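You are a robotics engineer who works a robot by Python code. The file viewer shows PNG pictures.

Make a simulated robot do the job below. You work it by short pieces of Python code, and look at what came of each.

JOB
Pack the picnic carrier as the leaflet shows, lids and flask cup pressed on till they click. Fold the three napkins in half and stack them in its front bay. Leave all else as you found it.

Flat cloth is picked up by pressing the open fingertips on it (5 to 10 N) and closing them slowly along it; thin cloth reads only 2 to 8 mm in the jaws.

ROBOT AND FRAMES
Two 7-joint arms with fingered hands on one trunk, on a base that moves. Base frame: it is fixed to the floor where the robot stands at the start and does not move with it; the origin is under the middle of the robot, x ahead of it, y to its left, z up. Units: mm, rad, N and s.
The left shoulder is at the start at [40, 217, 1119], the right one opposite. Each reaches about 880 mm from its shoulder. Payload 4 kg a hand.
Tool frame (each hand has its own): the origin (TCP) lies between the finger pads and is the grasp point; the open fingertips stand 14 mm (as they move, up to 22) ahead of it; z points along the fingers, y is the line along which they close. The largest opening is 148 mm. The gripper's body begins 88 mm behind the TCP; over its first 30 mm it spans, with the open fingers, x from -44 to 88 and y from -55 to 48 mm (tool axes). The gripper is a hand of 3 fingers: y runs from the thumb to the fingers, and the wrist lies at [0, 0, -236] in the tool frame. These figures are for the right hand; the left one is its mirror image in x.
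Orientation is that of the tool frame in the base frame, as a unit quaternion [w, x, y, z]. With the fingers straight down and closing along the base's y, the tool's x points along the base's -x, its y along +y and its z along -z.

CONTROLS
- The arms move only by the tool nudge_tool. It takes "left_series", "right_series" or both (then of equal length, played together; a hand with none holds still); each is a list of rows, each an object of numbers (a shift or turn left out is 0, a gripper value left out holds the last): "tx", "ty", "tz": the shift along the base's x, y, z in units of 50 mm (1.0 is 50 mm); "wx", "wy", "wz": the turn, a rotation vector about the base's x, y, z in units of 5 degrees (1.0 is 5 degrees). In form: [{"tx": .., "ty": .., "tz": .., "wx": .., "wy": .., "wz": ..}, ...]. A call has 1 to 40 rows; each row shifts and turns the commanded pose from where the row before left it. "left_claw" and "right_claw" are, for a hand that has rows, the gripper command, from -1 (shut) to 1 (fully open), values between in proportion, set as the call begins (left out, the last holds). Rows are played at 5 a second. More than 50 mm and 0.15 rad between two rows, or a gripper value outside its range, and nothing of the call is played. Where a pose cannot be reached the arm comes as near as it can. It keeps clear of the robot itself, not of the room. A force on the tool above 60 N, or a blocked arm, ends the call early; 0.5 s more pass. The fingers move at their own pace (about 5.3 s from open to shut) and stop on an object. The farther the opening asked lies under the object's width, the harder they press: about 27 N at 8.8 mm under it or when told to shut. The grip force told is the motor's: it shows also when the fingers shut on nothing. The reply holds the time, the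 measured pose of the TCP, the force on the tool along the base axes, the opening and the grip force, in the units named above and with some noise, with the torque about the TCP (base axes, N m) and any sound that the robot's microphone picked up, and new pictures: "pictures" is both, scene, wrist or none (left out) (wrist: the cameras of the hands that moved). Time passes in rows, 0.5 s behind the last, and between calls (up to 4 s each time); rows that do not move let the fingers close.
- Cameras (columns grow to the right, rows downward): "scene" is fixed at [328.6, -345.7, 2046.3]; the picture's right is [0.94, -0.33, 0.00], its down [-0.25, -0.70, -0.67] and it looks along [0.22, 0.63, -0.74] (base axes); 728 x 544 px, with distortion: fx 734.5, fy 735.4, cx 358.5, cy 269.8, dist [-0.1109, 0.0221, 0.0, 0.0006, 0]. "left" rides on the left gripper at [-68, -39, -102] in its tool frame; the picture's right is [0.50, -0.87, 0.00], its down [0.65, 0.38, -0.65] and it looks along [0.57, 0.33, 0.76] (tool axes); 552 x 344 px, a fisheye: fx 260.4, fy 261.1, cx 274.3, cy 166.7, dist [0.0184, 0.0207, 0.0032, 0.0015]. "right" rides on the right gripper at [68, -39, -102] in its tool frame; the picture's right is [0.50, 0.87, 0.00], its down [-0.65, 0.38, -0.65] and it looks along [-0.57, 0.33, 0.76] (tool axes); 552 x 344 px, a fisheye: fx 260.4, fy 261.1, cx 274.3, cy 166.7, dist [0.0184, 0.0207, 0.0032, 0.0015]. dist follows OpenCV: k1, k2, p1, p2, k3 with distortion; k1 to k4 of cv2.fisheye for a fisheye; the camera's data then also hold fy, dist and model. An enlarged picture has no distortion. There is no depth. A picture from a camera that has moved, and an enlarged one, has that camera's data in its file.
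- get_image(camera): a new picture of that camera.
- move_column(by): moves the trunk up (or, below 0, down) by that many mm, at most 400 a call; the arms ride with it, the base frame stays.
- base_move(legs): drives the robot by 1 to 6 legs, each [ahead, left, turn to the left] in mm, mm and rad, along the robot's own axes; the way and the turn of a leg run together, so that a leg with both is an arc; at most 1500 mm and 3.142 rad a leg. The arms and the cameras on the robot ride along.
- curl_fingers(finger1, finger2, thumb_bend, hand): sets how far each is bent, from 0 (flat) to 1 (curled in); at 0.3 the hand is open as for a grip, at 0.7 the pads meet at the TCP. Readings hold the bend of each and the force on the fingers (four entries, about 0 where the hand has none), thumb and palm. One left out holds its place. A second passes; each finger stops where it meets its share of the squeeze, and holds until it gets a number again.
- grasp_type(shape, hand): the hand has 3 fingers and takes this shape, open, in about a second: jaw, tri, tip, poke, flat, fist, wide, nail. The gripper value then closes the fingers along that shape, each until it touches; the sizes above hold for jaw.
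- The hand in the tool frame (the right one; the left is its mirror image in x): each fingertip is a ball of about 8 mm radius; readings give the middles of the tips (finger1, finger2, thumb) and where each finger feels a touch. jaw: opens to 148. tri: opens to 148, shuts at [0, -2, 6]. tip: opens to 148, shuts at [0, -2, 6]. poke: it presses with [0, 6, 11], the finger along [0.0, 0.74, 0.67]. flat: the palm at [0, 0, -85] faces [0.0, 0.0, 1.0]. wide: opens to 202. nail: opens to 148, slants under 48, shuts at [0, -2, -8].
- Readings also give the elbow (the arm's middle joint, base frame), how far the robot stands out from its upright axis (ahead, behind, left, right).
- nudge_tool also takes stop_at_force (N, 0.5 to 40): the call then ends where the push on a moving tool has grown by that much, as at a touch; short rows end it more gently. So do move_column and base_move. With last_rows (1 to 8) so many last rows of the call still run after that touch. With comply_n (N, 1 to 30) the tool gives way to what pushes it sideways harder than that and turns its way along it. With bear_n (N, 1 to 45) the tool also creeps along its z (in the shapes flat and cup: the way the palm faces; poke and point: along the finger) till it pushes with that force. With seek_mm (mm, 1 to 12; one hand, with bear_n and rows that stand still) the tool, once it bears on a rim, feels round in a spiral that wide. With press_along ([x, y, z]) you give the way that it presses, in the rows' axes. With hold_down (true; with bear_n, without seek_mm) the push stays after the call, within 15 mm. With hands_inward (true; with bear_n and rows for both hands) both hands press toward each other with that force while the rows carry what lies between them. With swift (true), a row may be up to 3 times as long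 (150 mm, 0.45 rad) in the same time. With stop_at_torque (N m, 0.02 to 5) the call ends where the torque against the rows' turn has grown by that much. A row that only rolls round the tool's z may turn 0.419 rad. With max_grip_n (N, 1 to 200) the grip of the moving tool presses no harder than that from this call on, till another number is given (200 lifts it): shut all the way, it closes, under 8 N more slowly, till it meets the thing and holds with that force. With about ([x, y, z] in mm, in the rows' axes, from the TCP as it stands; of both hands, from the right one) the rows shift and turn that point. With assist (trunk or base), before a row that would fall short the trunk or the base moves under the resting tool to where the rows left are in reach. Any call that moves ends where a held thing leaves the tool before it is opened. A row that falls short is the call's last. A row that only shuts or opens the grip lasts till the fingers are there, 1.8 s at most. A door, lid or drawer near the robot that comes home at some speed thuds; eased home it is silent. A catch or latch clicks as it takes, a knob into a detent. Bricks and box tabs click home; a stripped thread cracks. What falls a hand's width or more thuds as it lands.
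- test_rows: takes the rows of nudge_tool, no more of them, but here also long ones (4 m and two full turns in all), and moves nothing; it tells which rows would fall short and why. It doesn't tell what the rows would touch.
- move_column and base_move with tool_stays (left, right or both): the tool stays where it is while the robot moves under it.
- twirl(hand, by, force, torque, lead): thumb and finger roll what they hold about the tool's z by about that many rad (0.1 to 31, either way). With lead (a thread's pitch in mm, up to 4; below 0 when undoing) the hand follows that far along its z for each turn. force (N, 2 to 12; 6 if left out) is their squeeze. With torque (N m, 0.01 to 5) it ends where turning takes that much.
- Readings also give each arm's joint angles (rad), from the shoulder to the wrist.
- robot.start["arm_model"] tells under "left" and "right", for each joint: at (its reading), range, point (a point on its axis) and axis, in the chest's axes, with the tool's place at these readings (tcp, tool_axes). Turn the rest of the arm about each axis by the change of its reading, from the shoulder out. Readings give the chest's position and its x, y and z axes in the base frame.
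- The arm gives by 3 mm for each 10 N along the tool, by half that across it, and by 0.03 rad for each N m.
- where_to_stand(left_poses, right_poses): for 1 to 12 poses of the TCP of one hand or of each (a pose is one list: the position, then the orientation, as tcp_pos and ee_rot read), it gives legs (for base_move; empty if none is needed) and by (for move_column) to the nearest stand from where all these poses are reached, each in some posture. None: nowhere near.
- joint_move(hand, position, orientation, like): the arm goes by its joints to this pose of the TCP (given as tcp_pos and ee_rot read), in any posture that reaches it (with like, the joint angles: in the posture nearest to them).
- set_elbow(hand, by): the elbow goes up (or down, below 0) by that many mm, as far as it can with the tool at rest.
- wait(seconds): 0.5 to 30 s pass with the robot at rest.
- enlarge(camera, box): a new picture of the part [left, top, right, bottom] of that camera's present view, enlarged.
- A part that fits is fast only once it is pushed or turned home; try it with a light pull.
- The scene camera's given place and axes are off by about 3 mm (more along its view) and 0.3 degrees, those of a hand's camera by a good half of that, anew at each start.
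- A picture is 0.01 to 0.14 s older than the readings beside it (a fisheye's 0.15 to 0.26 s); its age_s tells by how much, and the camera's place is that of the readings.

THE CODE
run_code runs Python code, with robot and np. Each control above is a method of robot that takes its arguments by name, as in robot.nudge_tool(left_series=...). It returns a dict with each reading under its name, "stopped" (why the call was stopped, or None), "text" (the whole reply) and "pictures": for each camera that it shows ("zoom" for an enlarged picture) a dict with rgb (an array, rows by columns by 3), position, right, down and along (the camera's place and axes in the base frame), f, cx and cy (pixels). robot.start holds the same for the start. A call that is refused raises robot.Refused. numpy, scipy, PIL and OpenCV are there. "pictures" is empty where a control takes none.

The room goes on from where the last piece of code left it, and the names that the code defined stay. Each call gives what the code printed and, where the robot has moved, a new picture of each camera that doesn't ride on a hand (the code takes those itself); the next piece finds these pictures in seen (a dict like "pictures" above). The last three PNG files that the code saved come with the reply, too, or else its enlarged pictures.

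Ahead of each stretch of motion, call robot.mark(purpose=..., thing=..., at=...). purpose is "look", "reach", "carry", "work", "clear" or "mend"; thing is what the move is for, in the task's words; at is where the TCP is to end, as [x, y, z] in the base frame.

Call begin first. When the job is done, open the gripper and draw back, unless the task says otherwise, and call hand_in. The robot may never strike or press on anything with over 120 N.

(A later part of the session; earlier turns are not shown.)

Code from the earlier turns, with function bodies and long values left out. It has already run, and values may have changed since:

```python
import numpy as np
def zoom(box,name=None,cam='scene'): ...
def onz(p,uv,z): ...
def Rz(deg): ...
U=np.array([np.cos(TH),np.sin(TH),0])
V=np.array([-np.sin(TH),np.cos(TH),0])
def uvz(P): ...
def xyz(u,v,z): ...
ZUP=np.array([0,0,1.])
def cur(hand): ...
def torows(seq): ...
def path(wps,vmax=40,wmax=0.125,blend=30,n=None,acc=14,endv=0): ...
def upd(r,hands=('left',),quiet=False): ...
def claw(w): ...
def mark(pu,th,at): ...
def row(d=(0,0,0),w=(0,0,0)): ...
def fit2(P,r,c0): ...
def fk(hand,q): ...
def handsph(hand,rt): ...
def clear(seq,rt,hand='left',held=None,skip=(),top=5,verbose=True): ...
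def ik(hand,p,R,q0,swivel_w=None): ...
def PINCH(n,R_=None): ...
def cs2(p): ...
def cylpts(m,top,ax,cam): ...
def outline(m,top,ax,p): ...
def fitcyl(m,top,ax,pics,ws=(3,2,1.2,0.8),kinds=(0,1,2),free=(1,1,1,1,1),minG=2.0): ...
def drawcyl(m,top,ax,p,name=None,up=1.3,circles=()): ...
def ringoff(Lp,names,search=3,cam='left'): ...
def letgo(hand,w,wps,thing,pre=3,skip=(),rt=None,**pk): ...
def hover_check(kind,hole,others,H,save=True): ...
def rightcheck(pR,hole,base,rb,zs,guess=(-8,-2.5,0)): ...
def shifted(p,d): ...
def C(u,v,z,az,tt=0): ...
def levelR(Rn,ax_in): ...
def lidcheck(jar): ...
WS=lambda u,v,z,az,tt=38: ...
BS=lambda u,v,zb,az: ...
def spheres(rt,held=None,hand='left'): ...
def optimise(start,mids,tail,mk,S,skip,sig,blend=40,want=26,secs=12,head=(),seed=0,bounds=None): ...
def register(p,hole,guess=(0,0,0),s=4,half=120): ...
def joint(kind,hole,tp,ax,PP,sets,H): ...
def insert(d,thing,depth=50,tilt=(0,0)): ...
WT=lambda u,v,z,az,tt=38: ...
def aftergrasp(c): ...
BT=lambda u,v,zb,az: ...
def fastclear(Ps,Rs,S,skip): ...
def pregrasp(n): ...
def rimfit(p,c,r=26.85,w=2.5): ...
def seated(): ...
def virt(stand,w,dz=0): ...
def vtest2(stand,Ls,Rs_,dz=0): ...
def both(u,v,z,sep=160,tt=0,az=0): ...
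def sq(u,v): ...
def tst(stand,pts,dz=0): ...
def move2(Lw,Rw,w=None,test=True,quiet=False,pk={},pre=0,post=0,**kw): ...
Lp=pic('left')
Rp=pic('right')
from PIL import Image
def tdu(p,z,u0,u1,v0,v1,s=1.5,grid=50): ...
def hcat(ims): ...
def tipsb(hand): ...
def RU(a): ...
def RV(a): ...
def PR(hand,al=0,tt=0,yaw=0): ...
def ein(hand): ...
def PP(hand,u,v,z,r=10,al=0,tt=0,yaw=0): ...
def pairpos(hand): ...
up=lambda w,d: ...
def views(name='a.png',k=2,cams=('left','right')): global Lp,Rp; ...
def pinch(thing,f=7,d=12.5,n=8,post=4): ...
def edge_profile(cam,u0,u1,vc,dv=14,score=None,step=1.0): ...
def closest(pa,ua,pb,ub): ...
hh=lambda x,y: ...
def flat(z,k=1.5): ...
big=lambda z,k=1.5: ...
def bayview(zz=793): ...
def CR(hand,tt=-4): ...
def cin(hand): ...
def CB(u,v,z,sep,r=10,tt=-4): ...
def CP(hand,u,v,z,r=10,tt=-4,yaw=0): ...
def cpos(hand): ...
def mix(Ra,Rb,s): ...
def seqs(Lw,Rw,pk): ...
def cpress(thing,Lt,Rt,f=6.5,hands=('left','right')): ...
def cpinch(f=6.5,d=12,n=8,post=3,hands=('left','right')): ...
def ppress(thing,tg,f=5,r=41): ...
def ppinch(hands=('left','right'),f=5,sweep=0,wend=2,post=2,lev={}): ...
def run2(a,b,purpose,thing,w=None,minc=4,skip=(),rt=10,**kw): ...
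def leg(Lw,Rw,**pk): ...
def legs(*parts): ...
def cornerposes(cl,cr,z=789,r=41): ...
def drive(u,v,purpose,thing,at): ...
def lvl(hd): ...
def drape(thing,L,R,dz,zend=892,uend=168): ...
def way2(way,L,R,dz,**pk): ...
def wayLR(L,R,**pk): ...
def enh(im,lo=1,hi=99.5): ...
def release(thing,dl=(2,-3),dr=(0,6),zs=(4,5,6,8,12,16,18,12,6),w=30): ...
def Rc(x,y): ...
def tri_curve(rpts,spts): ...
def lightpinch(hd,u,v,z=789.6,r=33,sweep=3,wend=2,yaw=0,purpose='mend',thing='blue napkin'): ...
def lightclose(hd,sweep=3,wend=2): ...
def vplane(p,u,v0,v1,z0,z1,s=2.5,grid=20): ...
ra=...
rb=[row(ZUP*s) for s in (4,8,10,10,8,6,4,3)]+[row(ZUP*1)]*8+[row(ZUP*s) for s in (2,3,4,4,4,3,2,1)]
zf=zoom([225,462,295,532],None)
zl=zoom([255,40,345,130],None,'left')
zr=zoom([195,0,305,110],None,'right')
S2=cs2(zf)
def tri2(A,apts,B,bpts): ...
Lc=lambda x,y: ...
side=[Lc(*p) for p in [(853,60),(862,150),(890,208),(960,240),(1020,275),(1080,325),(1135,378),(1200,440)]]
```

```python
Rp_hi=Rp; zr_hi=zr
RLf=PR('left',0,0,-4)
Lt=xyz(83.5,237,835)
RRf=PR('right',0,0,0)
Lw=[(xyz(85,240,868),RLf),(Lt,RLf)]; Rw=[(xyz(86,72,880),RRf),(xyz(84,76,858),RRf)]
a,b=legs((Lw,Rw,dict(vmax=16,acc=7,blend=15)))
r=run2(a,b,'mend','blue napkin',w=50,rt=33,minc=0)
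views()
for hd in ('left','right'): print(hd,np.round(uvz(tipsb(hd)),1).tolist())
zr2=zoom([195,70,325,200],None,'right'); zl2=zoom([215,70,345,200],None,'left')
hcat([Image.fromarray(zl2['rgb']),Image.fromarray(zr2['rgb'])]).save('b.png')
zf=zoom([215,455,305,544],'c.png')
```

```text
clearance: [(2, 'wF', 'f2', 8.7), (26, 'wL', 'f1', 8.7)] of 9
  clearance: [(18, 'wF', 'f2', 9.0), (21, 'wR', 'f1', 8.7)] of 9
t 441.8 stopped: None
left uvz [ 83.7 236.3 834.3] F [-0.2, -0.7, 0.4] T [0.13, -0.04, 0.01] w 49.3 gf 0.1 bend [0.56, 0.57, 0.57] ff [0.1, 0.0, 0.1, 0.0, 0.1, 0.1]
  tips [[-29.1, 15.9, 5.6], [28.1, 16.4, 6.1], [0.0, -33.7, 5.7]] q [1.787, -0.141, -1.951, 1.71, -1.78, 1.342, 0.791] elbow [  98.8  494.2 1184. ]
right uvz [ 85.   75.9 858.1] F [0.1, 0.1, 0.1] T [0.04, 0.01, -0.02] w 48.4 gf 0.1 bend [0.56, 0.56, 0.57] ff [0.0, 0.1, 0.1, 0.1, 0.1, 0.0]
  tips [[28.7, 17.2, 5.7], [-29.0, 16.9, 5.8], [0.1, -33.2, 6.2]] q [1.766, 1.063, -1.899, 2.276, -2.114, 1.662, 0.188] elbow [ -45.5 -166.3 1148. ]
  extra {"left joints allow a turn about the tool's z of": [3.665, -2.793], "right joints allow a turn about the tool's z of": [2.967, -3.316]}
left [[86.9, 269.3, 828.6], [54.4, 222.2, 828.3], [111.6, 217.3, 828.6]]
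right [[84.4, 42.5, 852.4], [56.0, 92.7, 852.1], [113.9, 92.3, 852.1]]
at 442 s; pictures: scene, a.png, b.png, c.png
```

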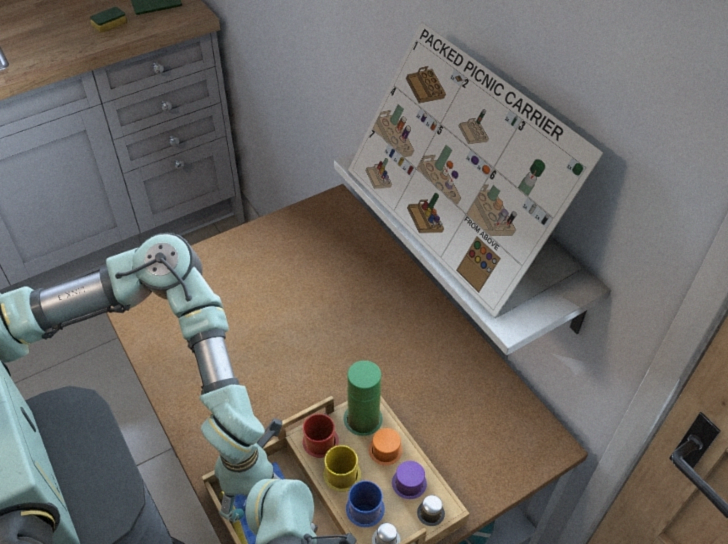

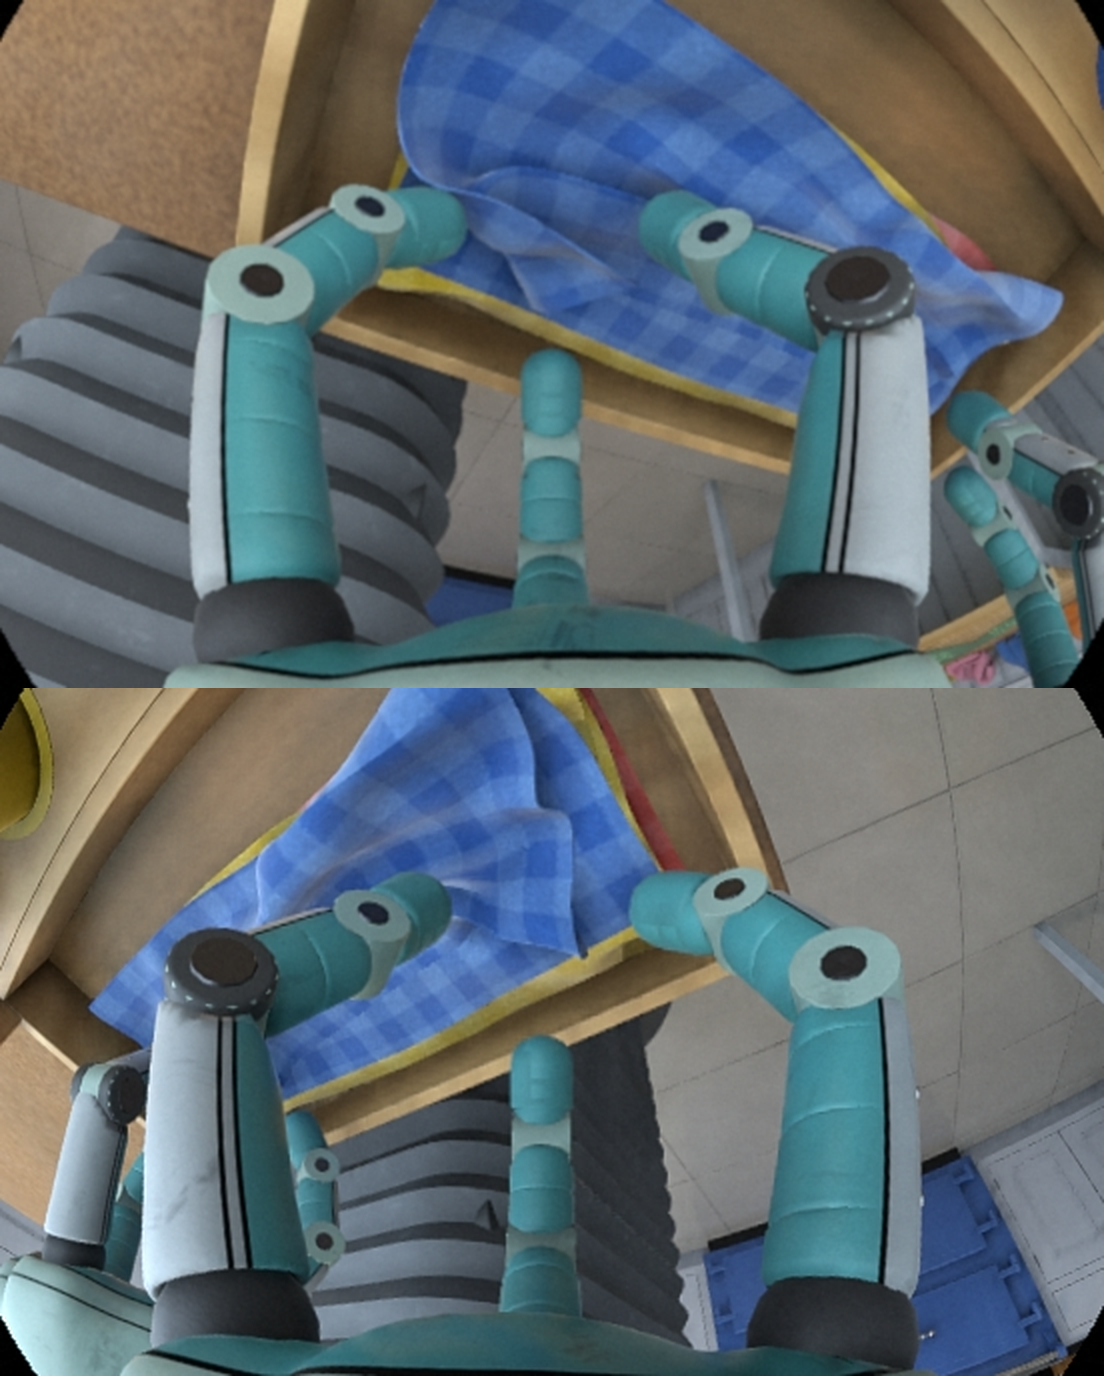

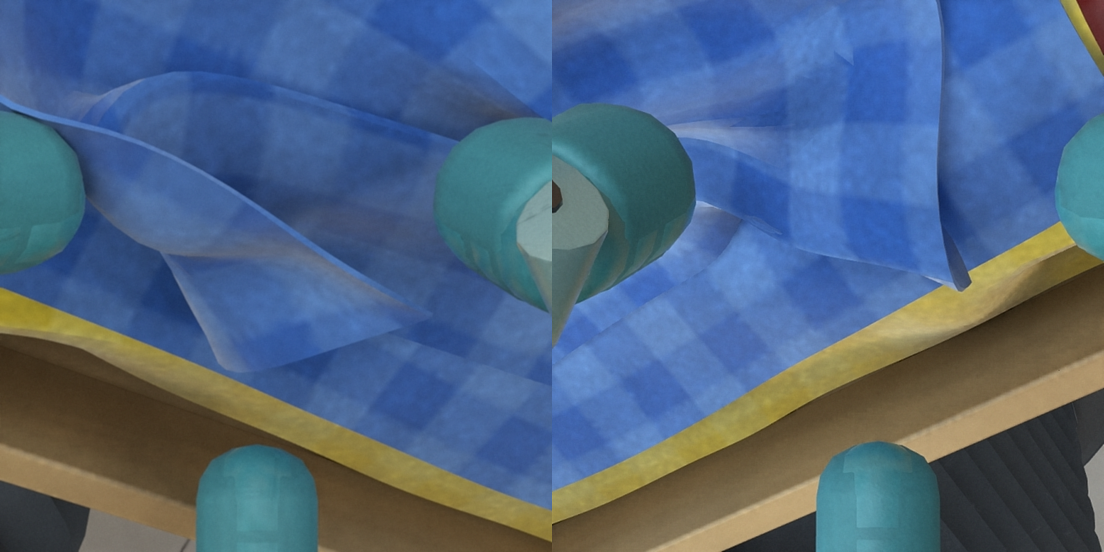

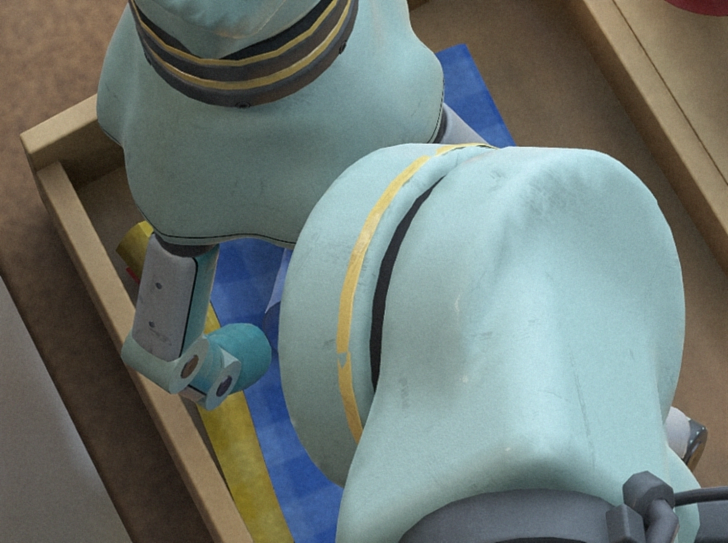

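```python
print('left corner',closest(S2,(372,307),zl2,(431,315)))
tri2(S2,[(305,165),(330,205),(350,250)],zl2,[(0,100),(60,120),(130,140),(200,175),(270,215),(350,268),(431,315)])
k=552/828; H=lambda x,y:(x*k,y*k); N=lambda x,y:(x-552,y)
print('right corner',closest(zr_hi,H(489,700),zr2,N(961,291)))
print('kink',closest(zr_hi,H(335,440),zr2,N(852,65)))
print('near edge pt',closest(zr_hi,H(275,652),zr2,N(782,236)))
print('arch',closest(zr_hi,H(215,631),zr2,N(742,218)))
print('side wave',closest(Rp_hi,hh(497,763-688),Rp,hh(567,814-688)))
print('bottom corner',closest(Rp_hi,hh(579,816-688),Lp,hh(935,412)), np.round(uvz(onz(Rp_hi,np.array([hh(579,816-688)]),803)),1))
print('fold tip',np.round(uvz(np.array(Rp['position'])),1))
hcat([tdu(Rp_hi,812,30,180,20,170,4,10),tdu(Rp,812,30,180,20,170,4,10)]).save('a.png')
```

```text
left corner (array([ 97.1, 217.2, 833.9]), np.float64(1.0))
(305, 165) ((array([ 99.1, 260.6, 827.2]), np.float64(0.0)), array([105., 133.]))
(330, 205) ((array([ 99.7, 247.7, 828.8]), np.float64(0.0)), array([211., 181.]))
(350, 250) ((array([ 98.7, 234.2, 830.9]), np.float64(0.0)), array([310., 241.]))
right corner (array([ 72.5,  70.9, 832. ]), np.float64(0.4))
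kink (array([102. ,  72.9, 807.7]), np.float64(0.0))
near edge pt (array([ 88.9,  93.1, 821.5]), np.float64(0.2))
arch (array([ 89.1, 102.7, 807. ]), np.float64(0.7))
side wave (array([110.5,  55.3, 819.3]), np.float64(0.3))
bottom corner (array([ 82.2,  39.1, 816. ]), np.float64(20.4)) [ 63.8  39.8 803. ]
fold tip [151.8  37.  960.4]
at 442 s; pictures: a.png
```

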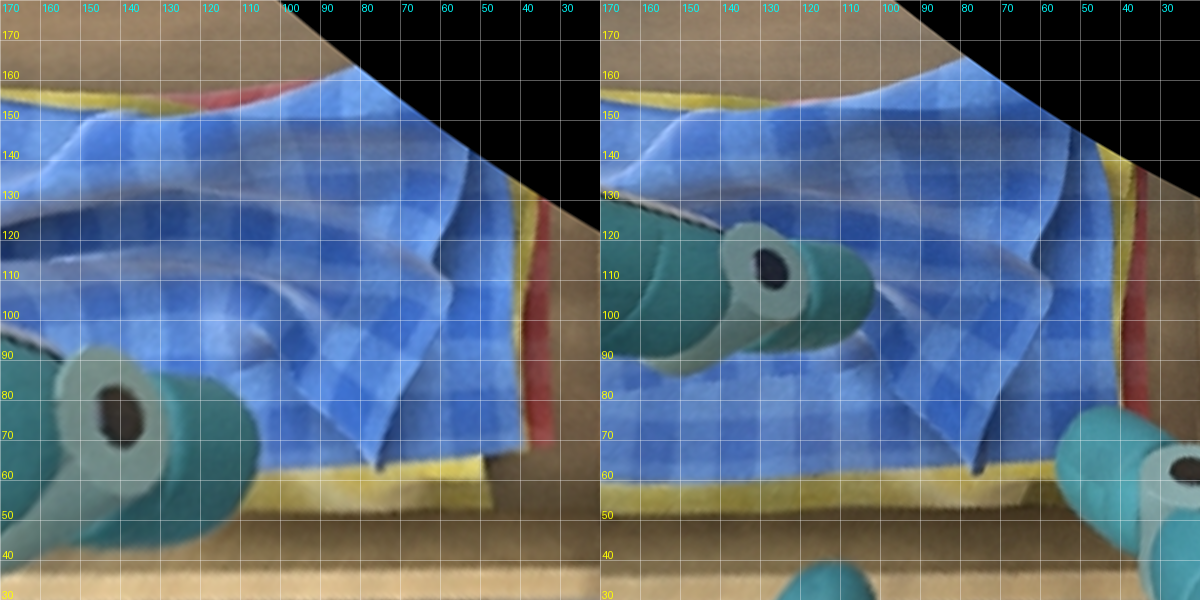

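```python
mark('mend','blue napkin',cur('left')[0]-ZUP*2.5)
rows=[row(-ZUP*1.3+U*0.5),row(-ZUP*1.2+U*0.5)]+[row()]*8
r=upd(robot.nudge_tool(left_series=rows,left_claw=claw(2)),('left',))
views()
print(np.round(uvz(tipsb('left')),1).tolist())
zl3=zoom([215,70,345,200],None,'left'); zl4=zoom([420,120,540,240],None,'left')
hcat([Image.fromarray(zl3['rgb']),Image.fromarray(zl4['rgb'])]).save('b.png')
```

```text
t 444.5 stopped: None
left uvz [ 84.4 236.6 831.8] F [0.1, -0.5, 0.1] T [0.09, 0.0, 0.02] w 0.0 gf 27.3 bend [0.7, 0.7, 0.7] ff [0.0, 0.1, 0.0, 0.0, 0.0, 0.0]
  tips [[-4.3, 5.3, 8.0], [5.5, 3.6, 6.8], [0.1, -4.1, 7.8]] q [1.782, -0.141, -1.957, 1.707, -1.784, 1.34, 0.791] elbow [  99.7  494.  1182. ]
  extra {'left_mean force': [0.0, -0.41, 0.02], 'right_mean force': [0.06, -0.05, 0.17], "left joints allow a turn about the tool's z of": [3.665, -2.793]}
[[82.4, 243.2, 823.8], [78.3, 234.1, 825.0], [87.7, 234.2, 824.0]]
at 447 s; pictures: scene, a.png, b.png
```

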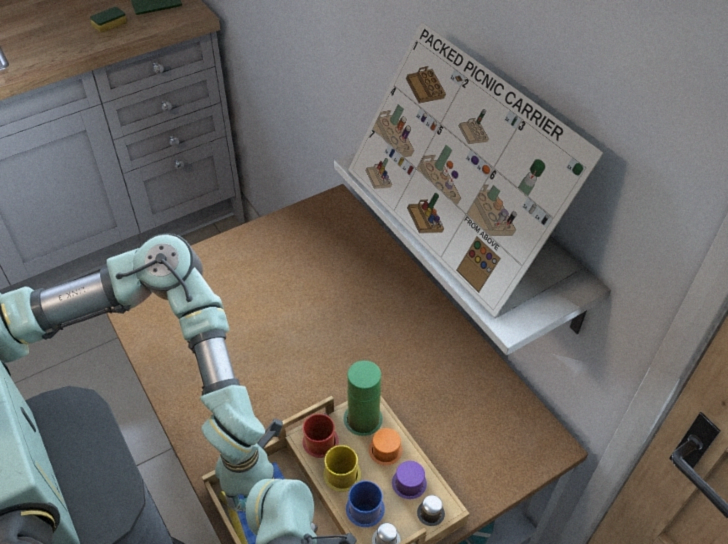

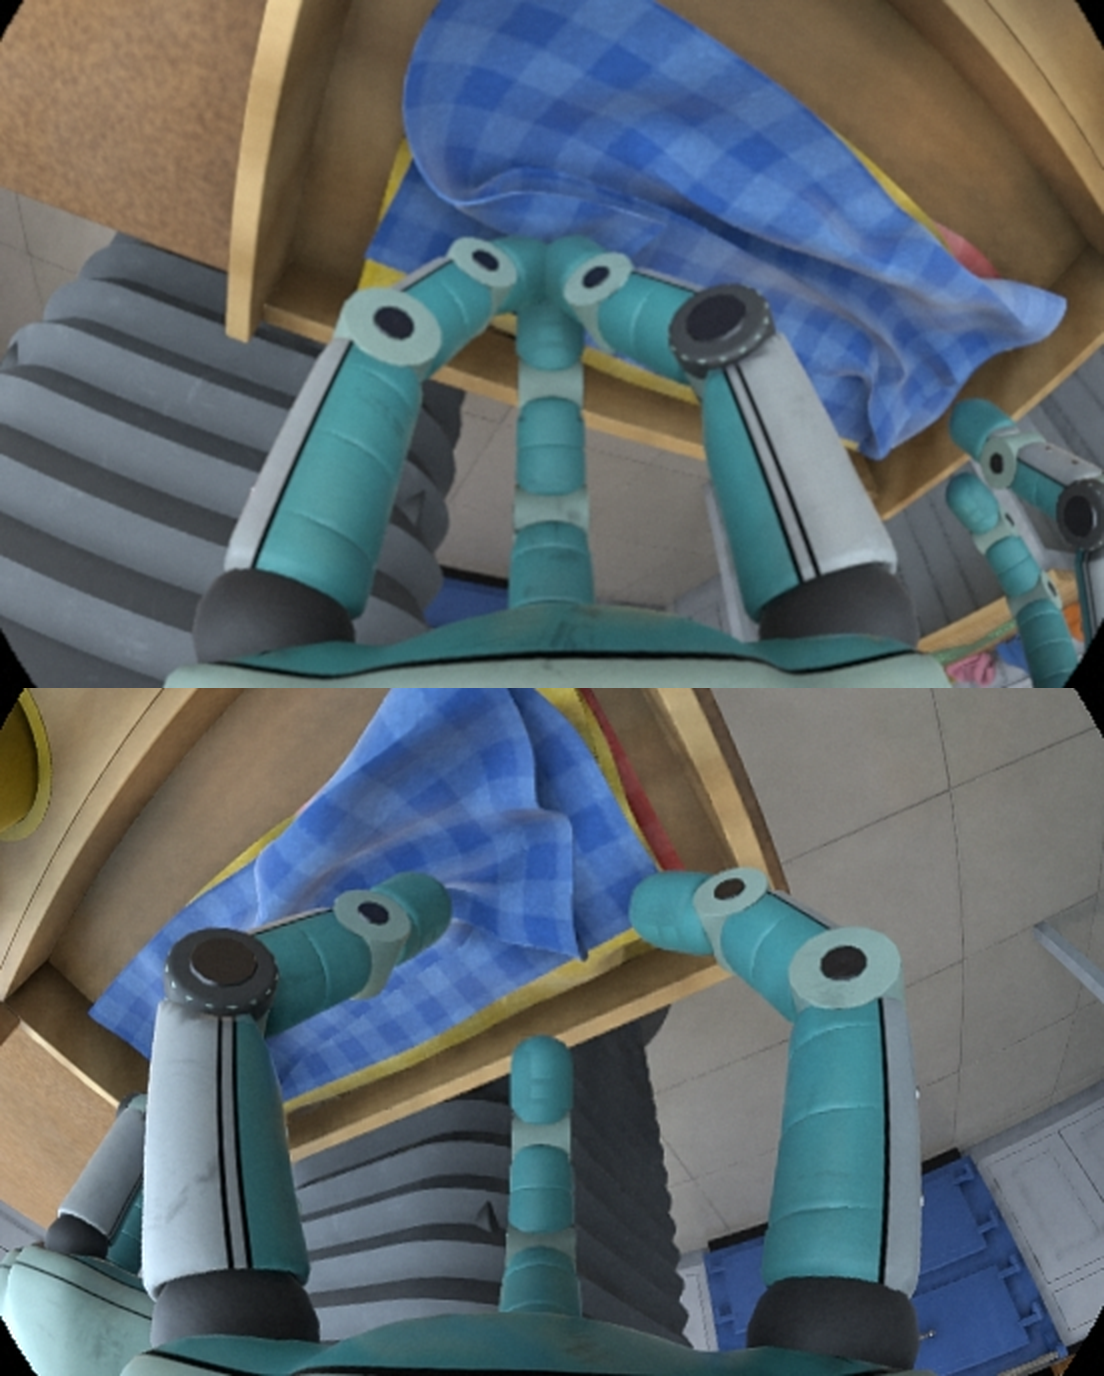

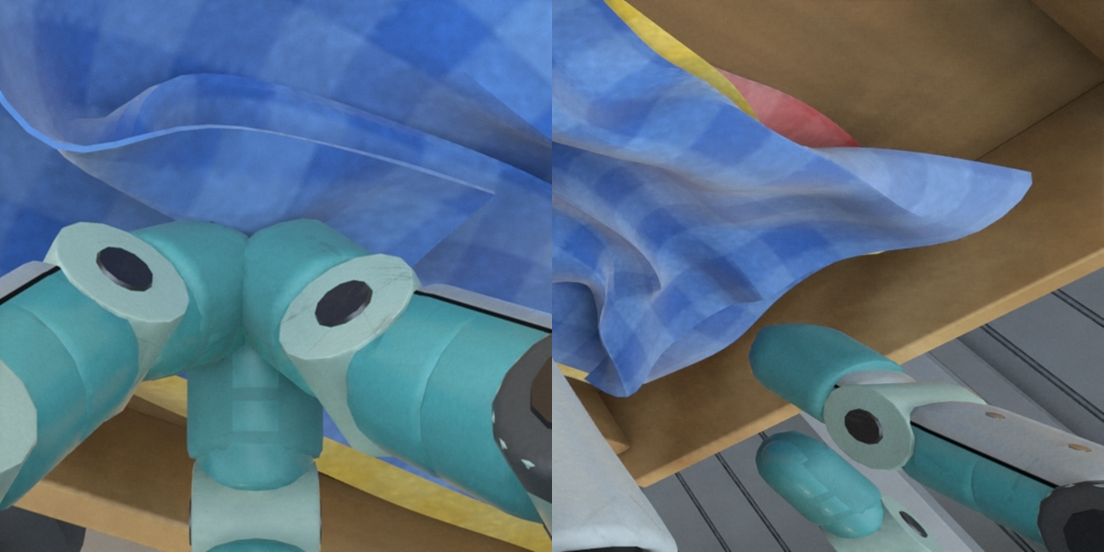

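```python
mark('mend','blue napkin',cur('left')[0]-U*14+V*22)
d=-U*14+V*22
rows=[row(d*f) for f in (0.12,0.2,0.24,0.24,0.2)]
r=upd(robot.nudge_tool(left_series=rows),('left',))
views()
zl3=zoom([215,50,345,180],None,'left'); zf=zoom([215,455,305,544],None)
hcat([Image.fromarray(zl3['rgb']),Image.fromarray(zf['rgb'])]).save('b.png')
print('right corner',closest(zl4,(624-552,397),zr2,N(961,291)))
```

```text
t 448.3 stopped: None
left uvz [ 70.9 258.5 831.7] F [0.3, -0.4, 0.2] T [0.08, 0.04, 0.0] w 0.0 gf 27.5 bend [0.7, 0.7, 0.7] ff [0.0, 0.0, 0.0, 0.1, 0.0, 0.0]
  tips [[-4.5, 4.3, 8.3], [5.5, 3.6, 6.8], [-0.2, -4.6, 7.2]] q [1.792, -0.091, -1.962, 1.819, -1.817, 1.323, 0.864] elbow [ 102.3  511.9 1186. ]
  extra {"left joints allow a turn about the tool's z of": [3.84, -2.793]}
right corner (array([ 69.4,  72.4, 827.4]), np.float64(0.7))
at 450 s; pictures: scene, a.png, b.png
```

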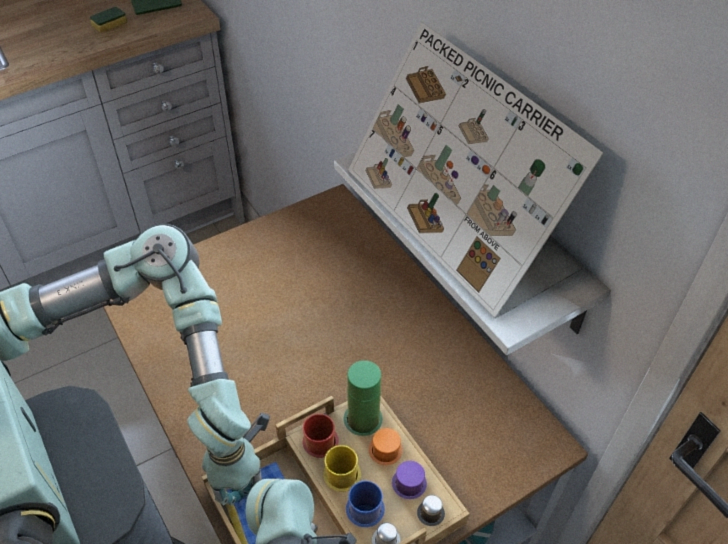

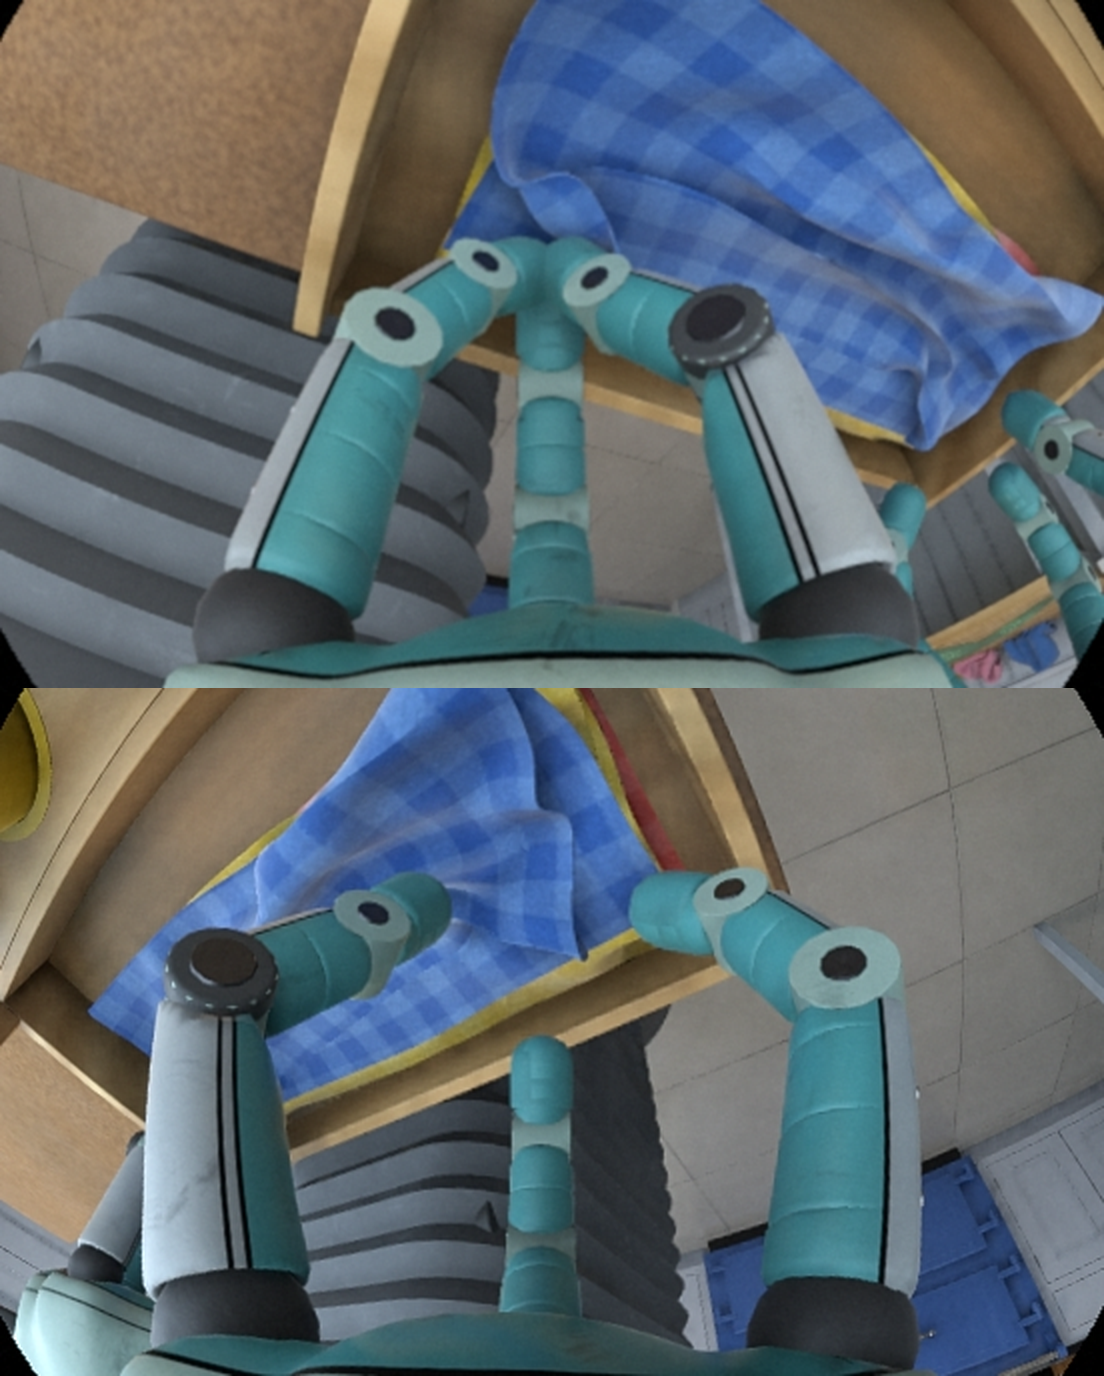

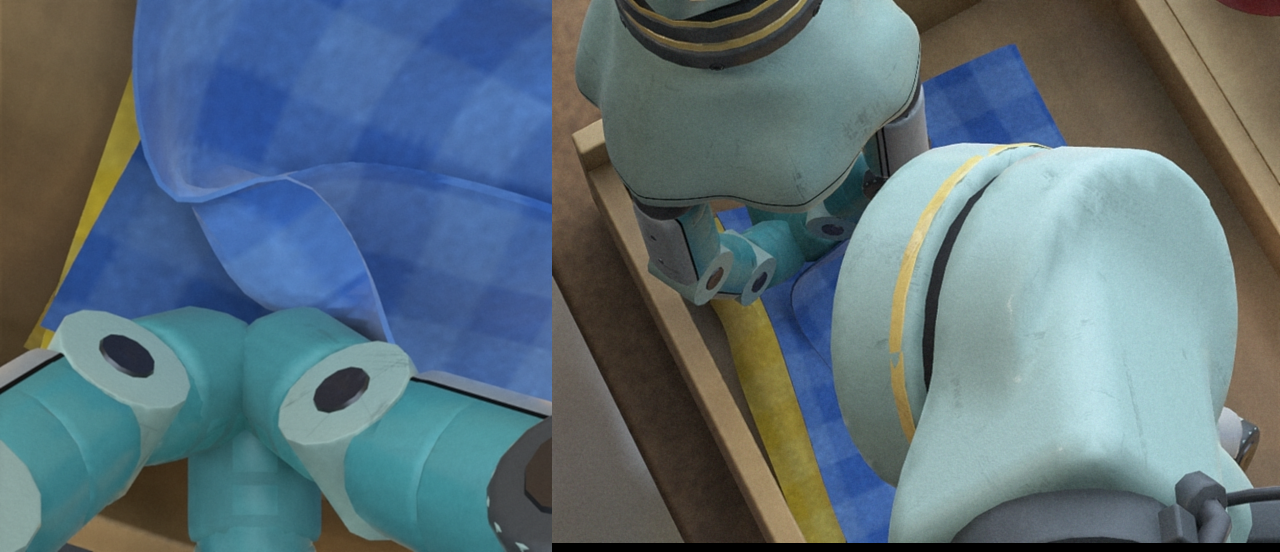

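```python
W=[(xyz(68,261,852),RLf),(xyz(84,244,864),RLf),(xyz(104,216,856),RLf)]
seq=path([cur('left')]+W,vmax=14,acc=7,blend=10)
clear(seq,10,'left',top=2)
mark('mend','blue napkin',W[-1][0])
r=upd(robot.nudge_tool(left_series=torows(seq),left_claw=claw(6)),('left',))
views()
zl5=zoom([185,70,315,200],None,'left'); zf=zoom([215,455,305,544],None)
hcat([Image.fromarray(zl5['rgb']),Image.fromarray(zf['rgb'])]).save('b.png')
```

```text
clearance: [(7, 'wF', 'f2', 0.3), (21, 'wL', 'f1', 0.0)] of 8
t 452.7 stopped: None
left uvz [103.5 215.8 856.3] F [0.1, 0.0, 0.0] T [0.0, 0.0, 0.0] w 6.7 gf 0.2 bend [0.69, 0.68, 0.68] ff [0.0, 0.0, 0.0, 0.0, 0.0, 0.0]
  tips [[-10.5, 4.4, 5.4], [9.3, 4.7, 6.5], [0.5, -11.5, 5.8]] q [1.813, -0.182, -1.925, 1.581, -1.716, 1.395, 0.67] elbow [  93.9  479.9 1193. ]
  extra {"left joints allow a turn about the tool's z of": [3.665, -2.793]}
at 453 s; pictures: scene, a.png, b.png
```

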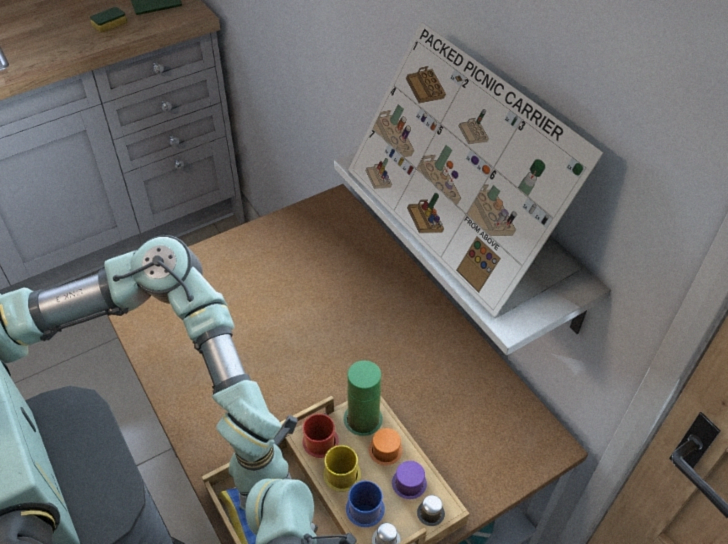

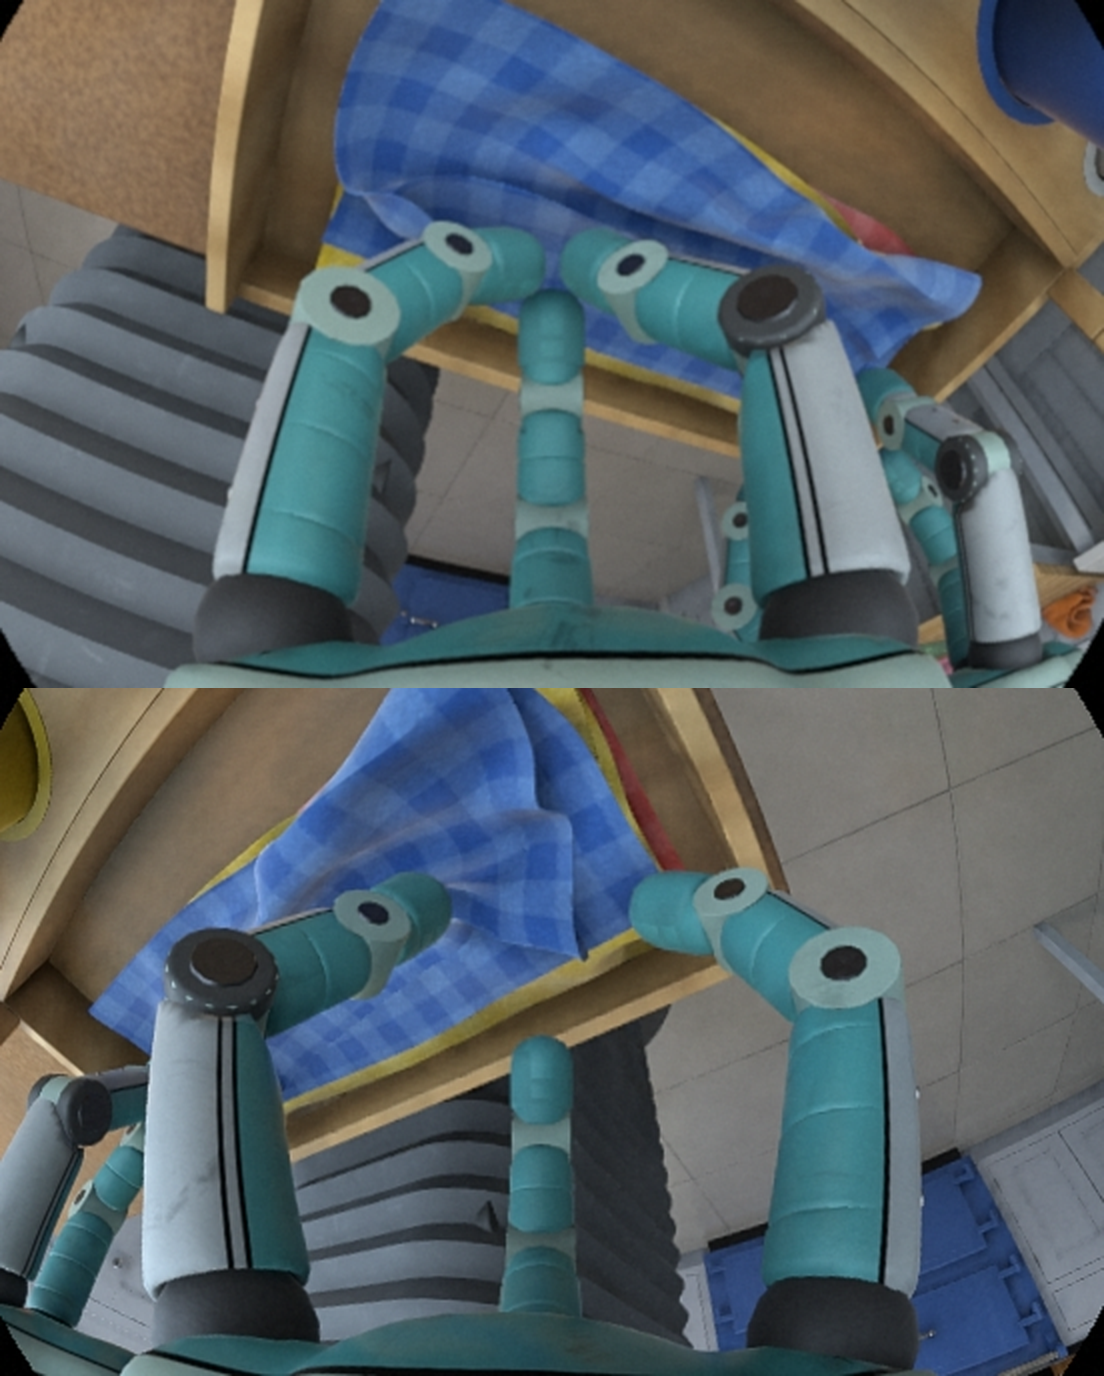

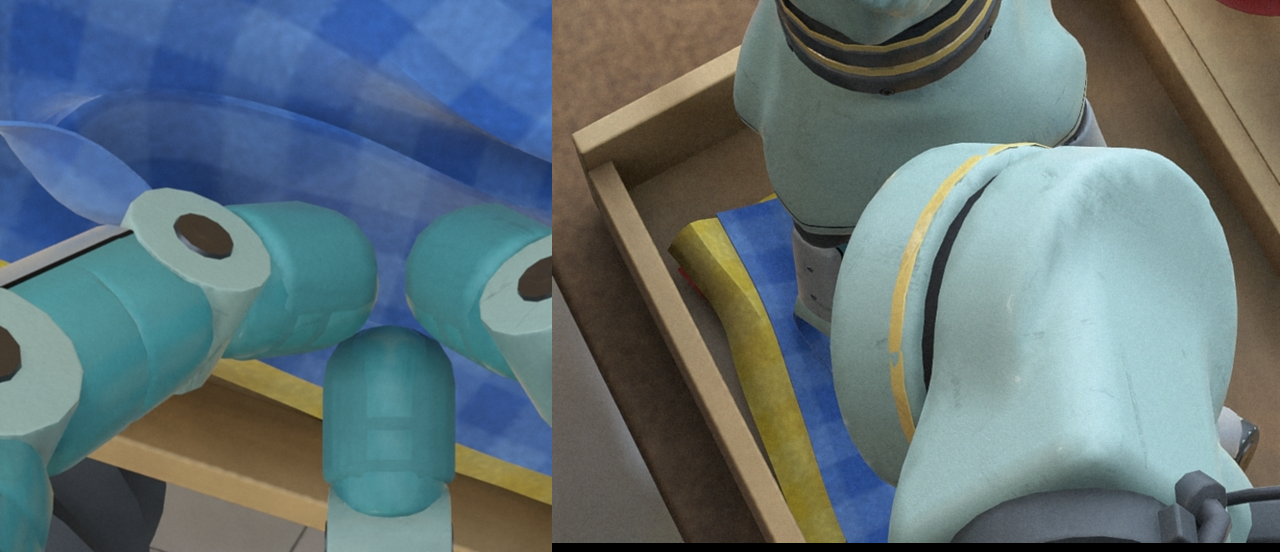

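```python
for yaw in (0,-30,-60,60):
  for al,tt in ((0,0),(10,0),(10,-10)):
    R_=Rz(0)@RV(-tt)@RU(-al)@PR('right',0,0,yaw)
    out=[]
    for (u_,v_) in ((88,76),(80,56),(79,50)):
        p=xyz(u_,v_,811)-R_@np.array([0,0,7.])
        out.append(clear([(p+2*V,R_)]*2,10,'right',verbose=False)[:2])
    print(yaw,al,tt,[[(o[0],o[1],o[2]) for o in x] for x in out])
```

```text
0 0 0 [[(14, 'floor', 'f1'), (14, 'wF', 'f2')], [(-1, 'wR', 'f1'), (8, 'wF', 'f2')], [(-4, 'wR', 'f1'), (7, 'wF', 'f2')]]
0 10 0 [[(12, 'wF', 'f2'), (13, 'floor', 'f2')], [(5, 'wR', 'f1'), (6, 'wF', 'f2')], [(-1, 'wR', 'f1'), (5, 'wF', 'f2')]]
0 10 -10 [[(11, 'floor', 'th'), (19, 'wF', 'f2')], [(5, 'wR', 'f1'), (11, 'floor', 'th')], [(-1, 'wR', 'f1'), (11, 'floor', 'th')]]
-30 0 0 [[(14, 'floor', 'f1'), (19, 'wR', 'f1')], [(2, 'wR', 'f1'), (14, 'floor', 'f1')], [(-2, 'wR', 'f1'), (14, 'floor', 'f1')]]
-30 10 0 [[(12, 'floor', 'f2'), (22, 'wF', 'f2')], [(8, 'wR', 'f1'), (12, 'floor', 'f2')], [(2, 'wR', 'f1'), (12, 'floor', 'f2')]]
-30 10 -10 [[(12, 'floor', 'th'), (23, 'table', 'th')], [(8, 'wR', 'f1'), (12, 'floor', 'th')], [(3, 'wR', 'f1'), (12, 'floor', 'th')]]
-60 0 0 [[(14, 'floor', 'f1'), (14, 'wF', 'f1')], [(8, 'wF', 'f1'), (11, 'wR', 'f1')], [(6, 'wR', 'f1'), (7, 'wF', 'f1')]]
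-60 10 0 [[(12, 'floor', 'f2'), (15, 'wF', 'f1')], [(8, 'wF', 'f1'), (12, 'floor', 'f2')], [(7, 'wF', 'f1'), (10, 'wR', 'f1')]]
-60 10 -10 [[(12, 'floor', 'f2'), (22, 'wF', 'f1')], [(12, 'floor', 'f2'), (14, 'wF', 'f1')], [(9, 'wR', 'th'), (12, 'floor', 'f2')]]
60 0 0 [[(14, 'floor', 'f1'), (14, 'wF', 'f2')], [(8, 'wF', 'f2'), (11, 'wR', 'f1')], [(6, 'wR', 'f1'), (7, 'wF', 'f2')]]
60 10 0 [[(12, 'floor', 'th'), (15, 'wF', 'f2')], [(8, 'wF', 'f2'), (12, 'floor', 'th')], [(7, 'wF', 'f2'), (10, 'wR', 'f1')]]
60 10 -10 [[(12, 'floor', 'th'), (22, 'wF', 'f2')], [(12, 'floor', 'th'), (14, 'wF', 'f2')], [(9, 'wR', 'f1'), (12, 'floor', 'th')]]
at 453 s; pictures: none, as the robot has not moved
```

```python
RRd=PR('right',0,0,-60)
W=[(xyz(88,76,848),RRd),(xyz(88,76,836),RRd)]
seq=path([cur('right')]+W,vmax=20,acc=9,blend=6,n=9)
clear([(p+2*V,R) for p,R in seq],20,'right',top=2)
print(robot.test_rows(right_series=torows(seq))['text'][:80])
mark('mend','blue napkin',xyz(79,50,819))
r=upd(robot.nudge_tool(right_series=torows(seq),right_claw=claw(5)),('right',))
seq=path([cur('right'),(xyz(88,76,819),RRd),(xyz(79.5,51,819),RRd)],vmax=5,acc=5,blend=3)
r=upd(robot.nudge_tool(right_series=torows(seq)),('right',))
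views()
print(np.round(uvz(tipsb('right')),1).tolist())
hcat([tdu(Lp,808,30,200,10,180,3.5,10),tdu(Rp,808,30,200,10,180,3.5,10)]).save('b.png')
```

```text
clearance: [(17, 'wF', 'f1', 12.0), (29, 'wR', 'f1', 2.7)] of 12
every row is in reach
right fingertips at the last pose, as now bent (base frame
t 455.6 stopped: None
right uvz [ 86.9  76.1 836.4] F [-0.2, 0.3, 0.5] T [-0.01, -0.03, -0.02] w 5.0 gf 0.1 bend [0.69, 0.69, 0.68] ff [0.1, 0.0, 0.0, 0.0, 0.0, 0.0]
  tips [[9.0, 5.0, 5.8], [-8.3, 5.7, 6.0], [-0.3, -10.4, 5.4]] q [1.618, 1.068, -1.782, 2.255, -2.183, 1.707, 1.201] elbow [ -44.7 -167.5 1118. ]
  extra {"right joints allow a turn about the tool's z of": [2.443, -4.363]}
t 457.9 stopped: None
right uvz [ 80.1  51.1 818.3] F [0.1, 0.7, 0.2] T [-0.06, 0.0, -0.02] w 5.0 gf 0.0 bend [0.69, 0.69, 0.68] ff [0.0, 0.0, 0.1, 0.0, 0.0, 0.1]
  tips [[9.0, 5.0, 5.8], [-8.3, 5.7, 6.0], [-0.3, -10.4, 5.4]] q [1.58, 1.141, -1.803, 2.25, -2.215, 1.667, 1.147] elbow [ -67.8 -181.2 1110. ]
  extra {"right joints allow a turn about the tool's z of": [2.443, -4.363]}
[[71.2, 45.8, 812.5], [79.3, 61.2, 812.3], [89.2, 46.2, 812.9]]
at 458 s; pictures: scene, a.png, b.png
```

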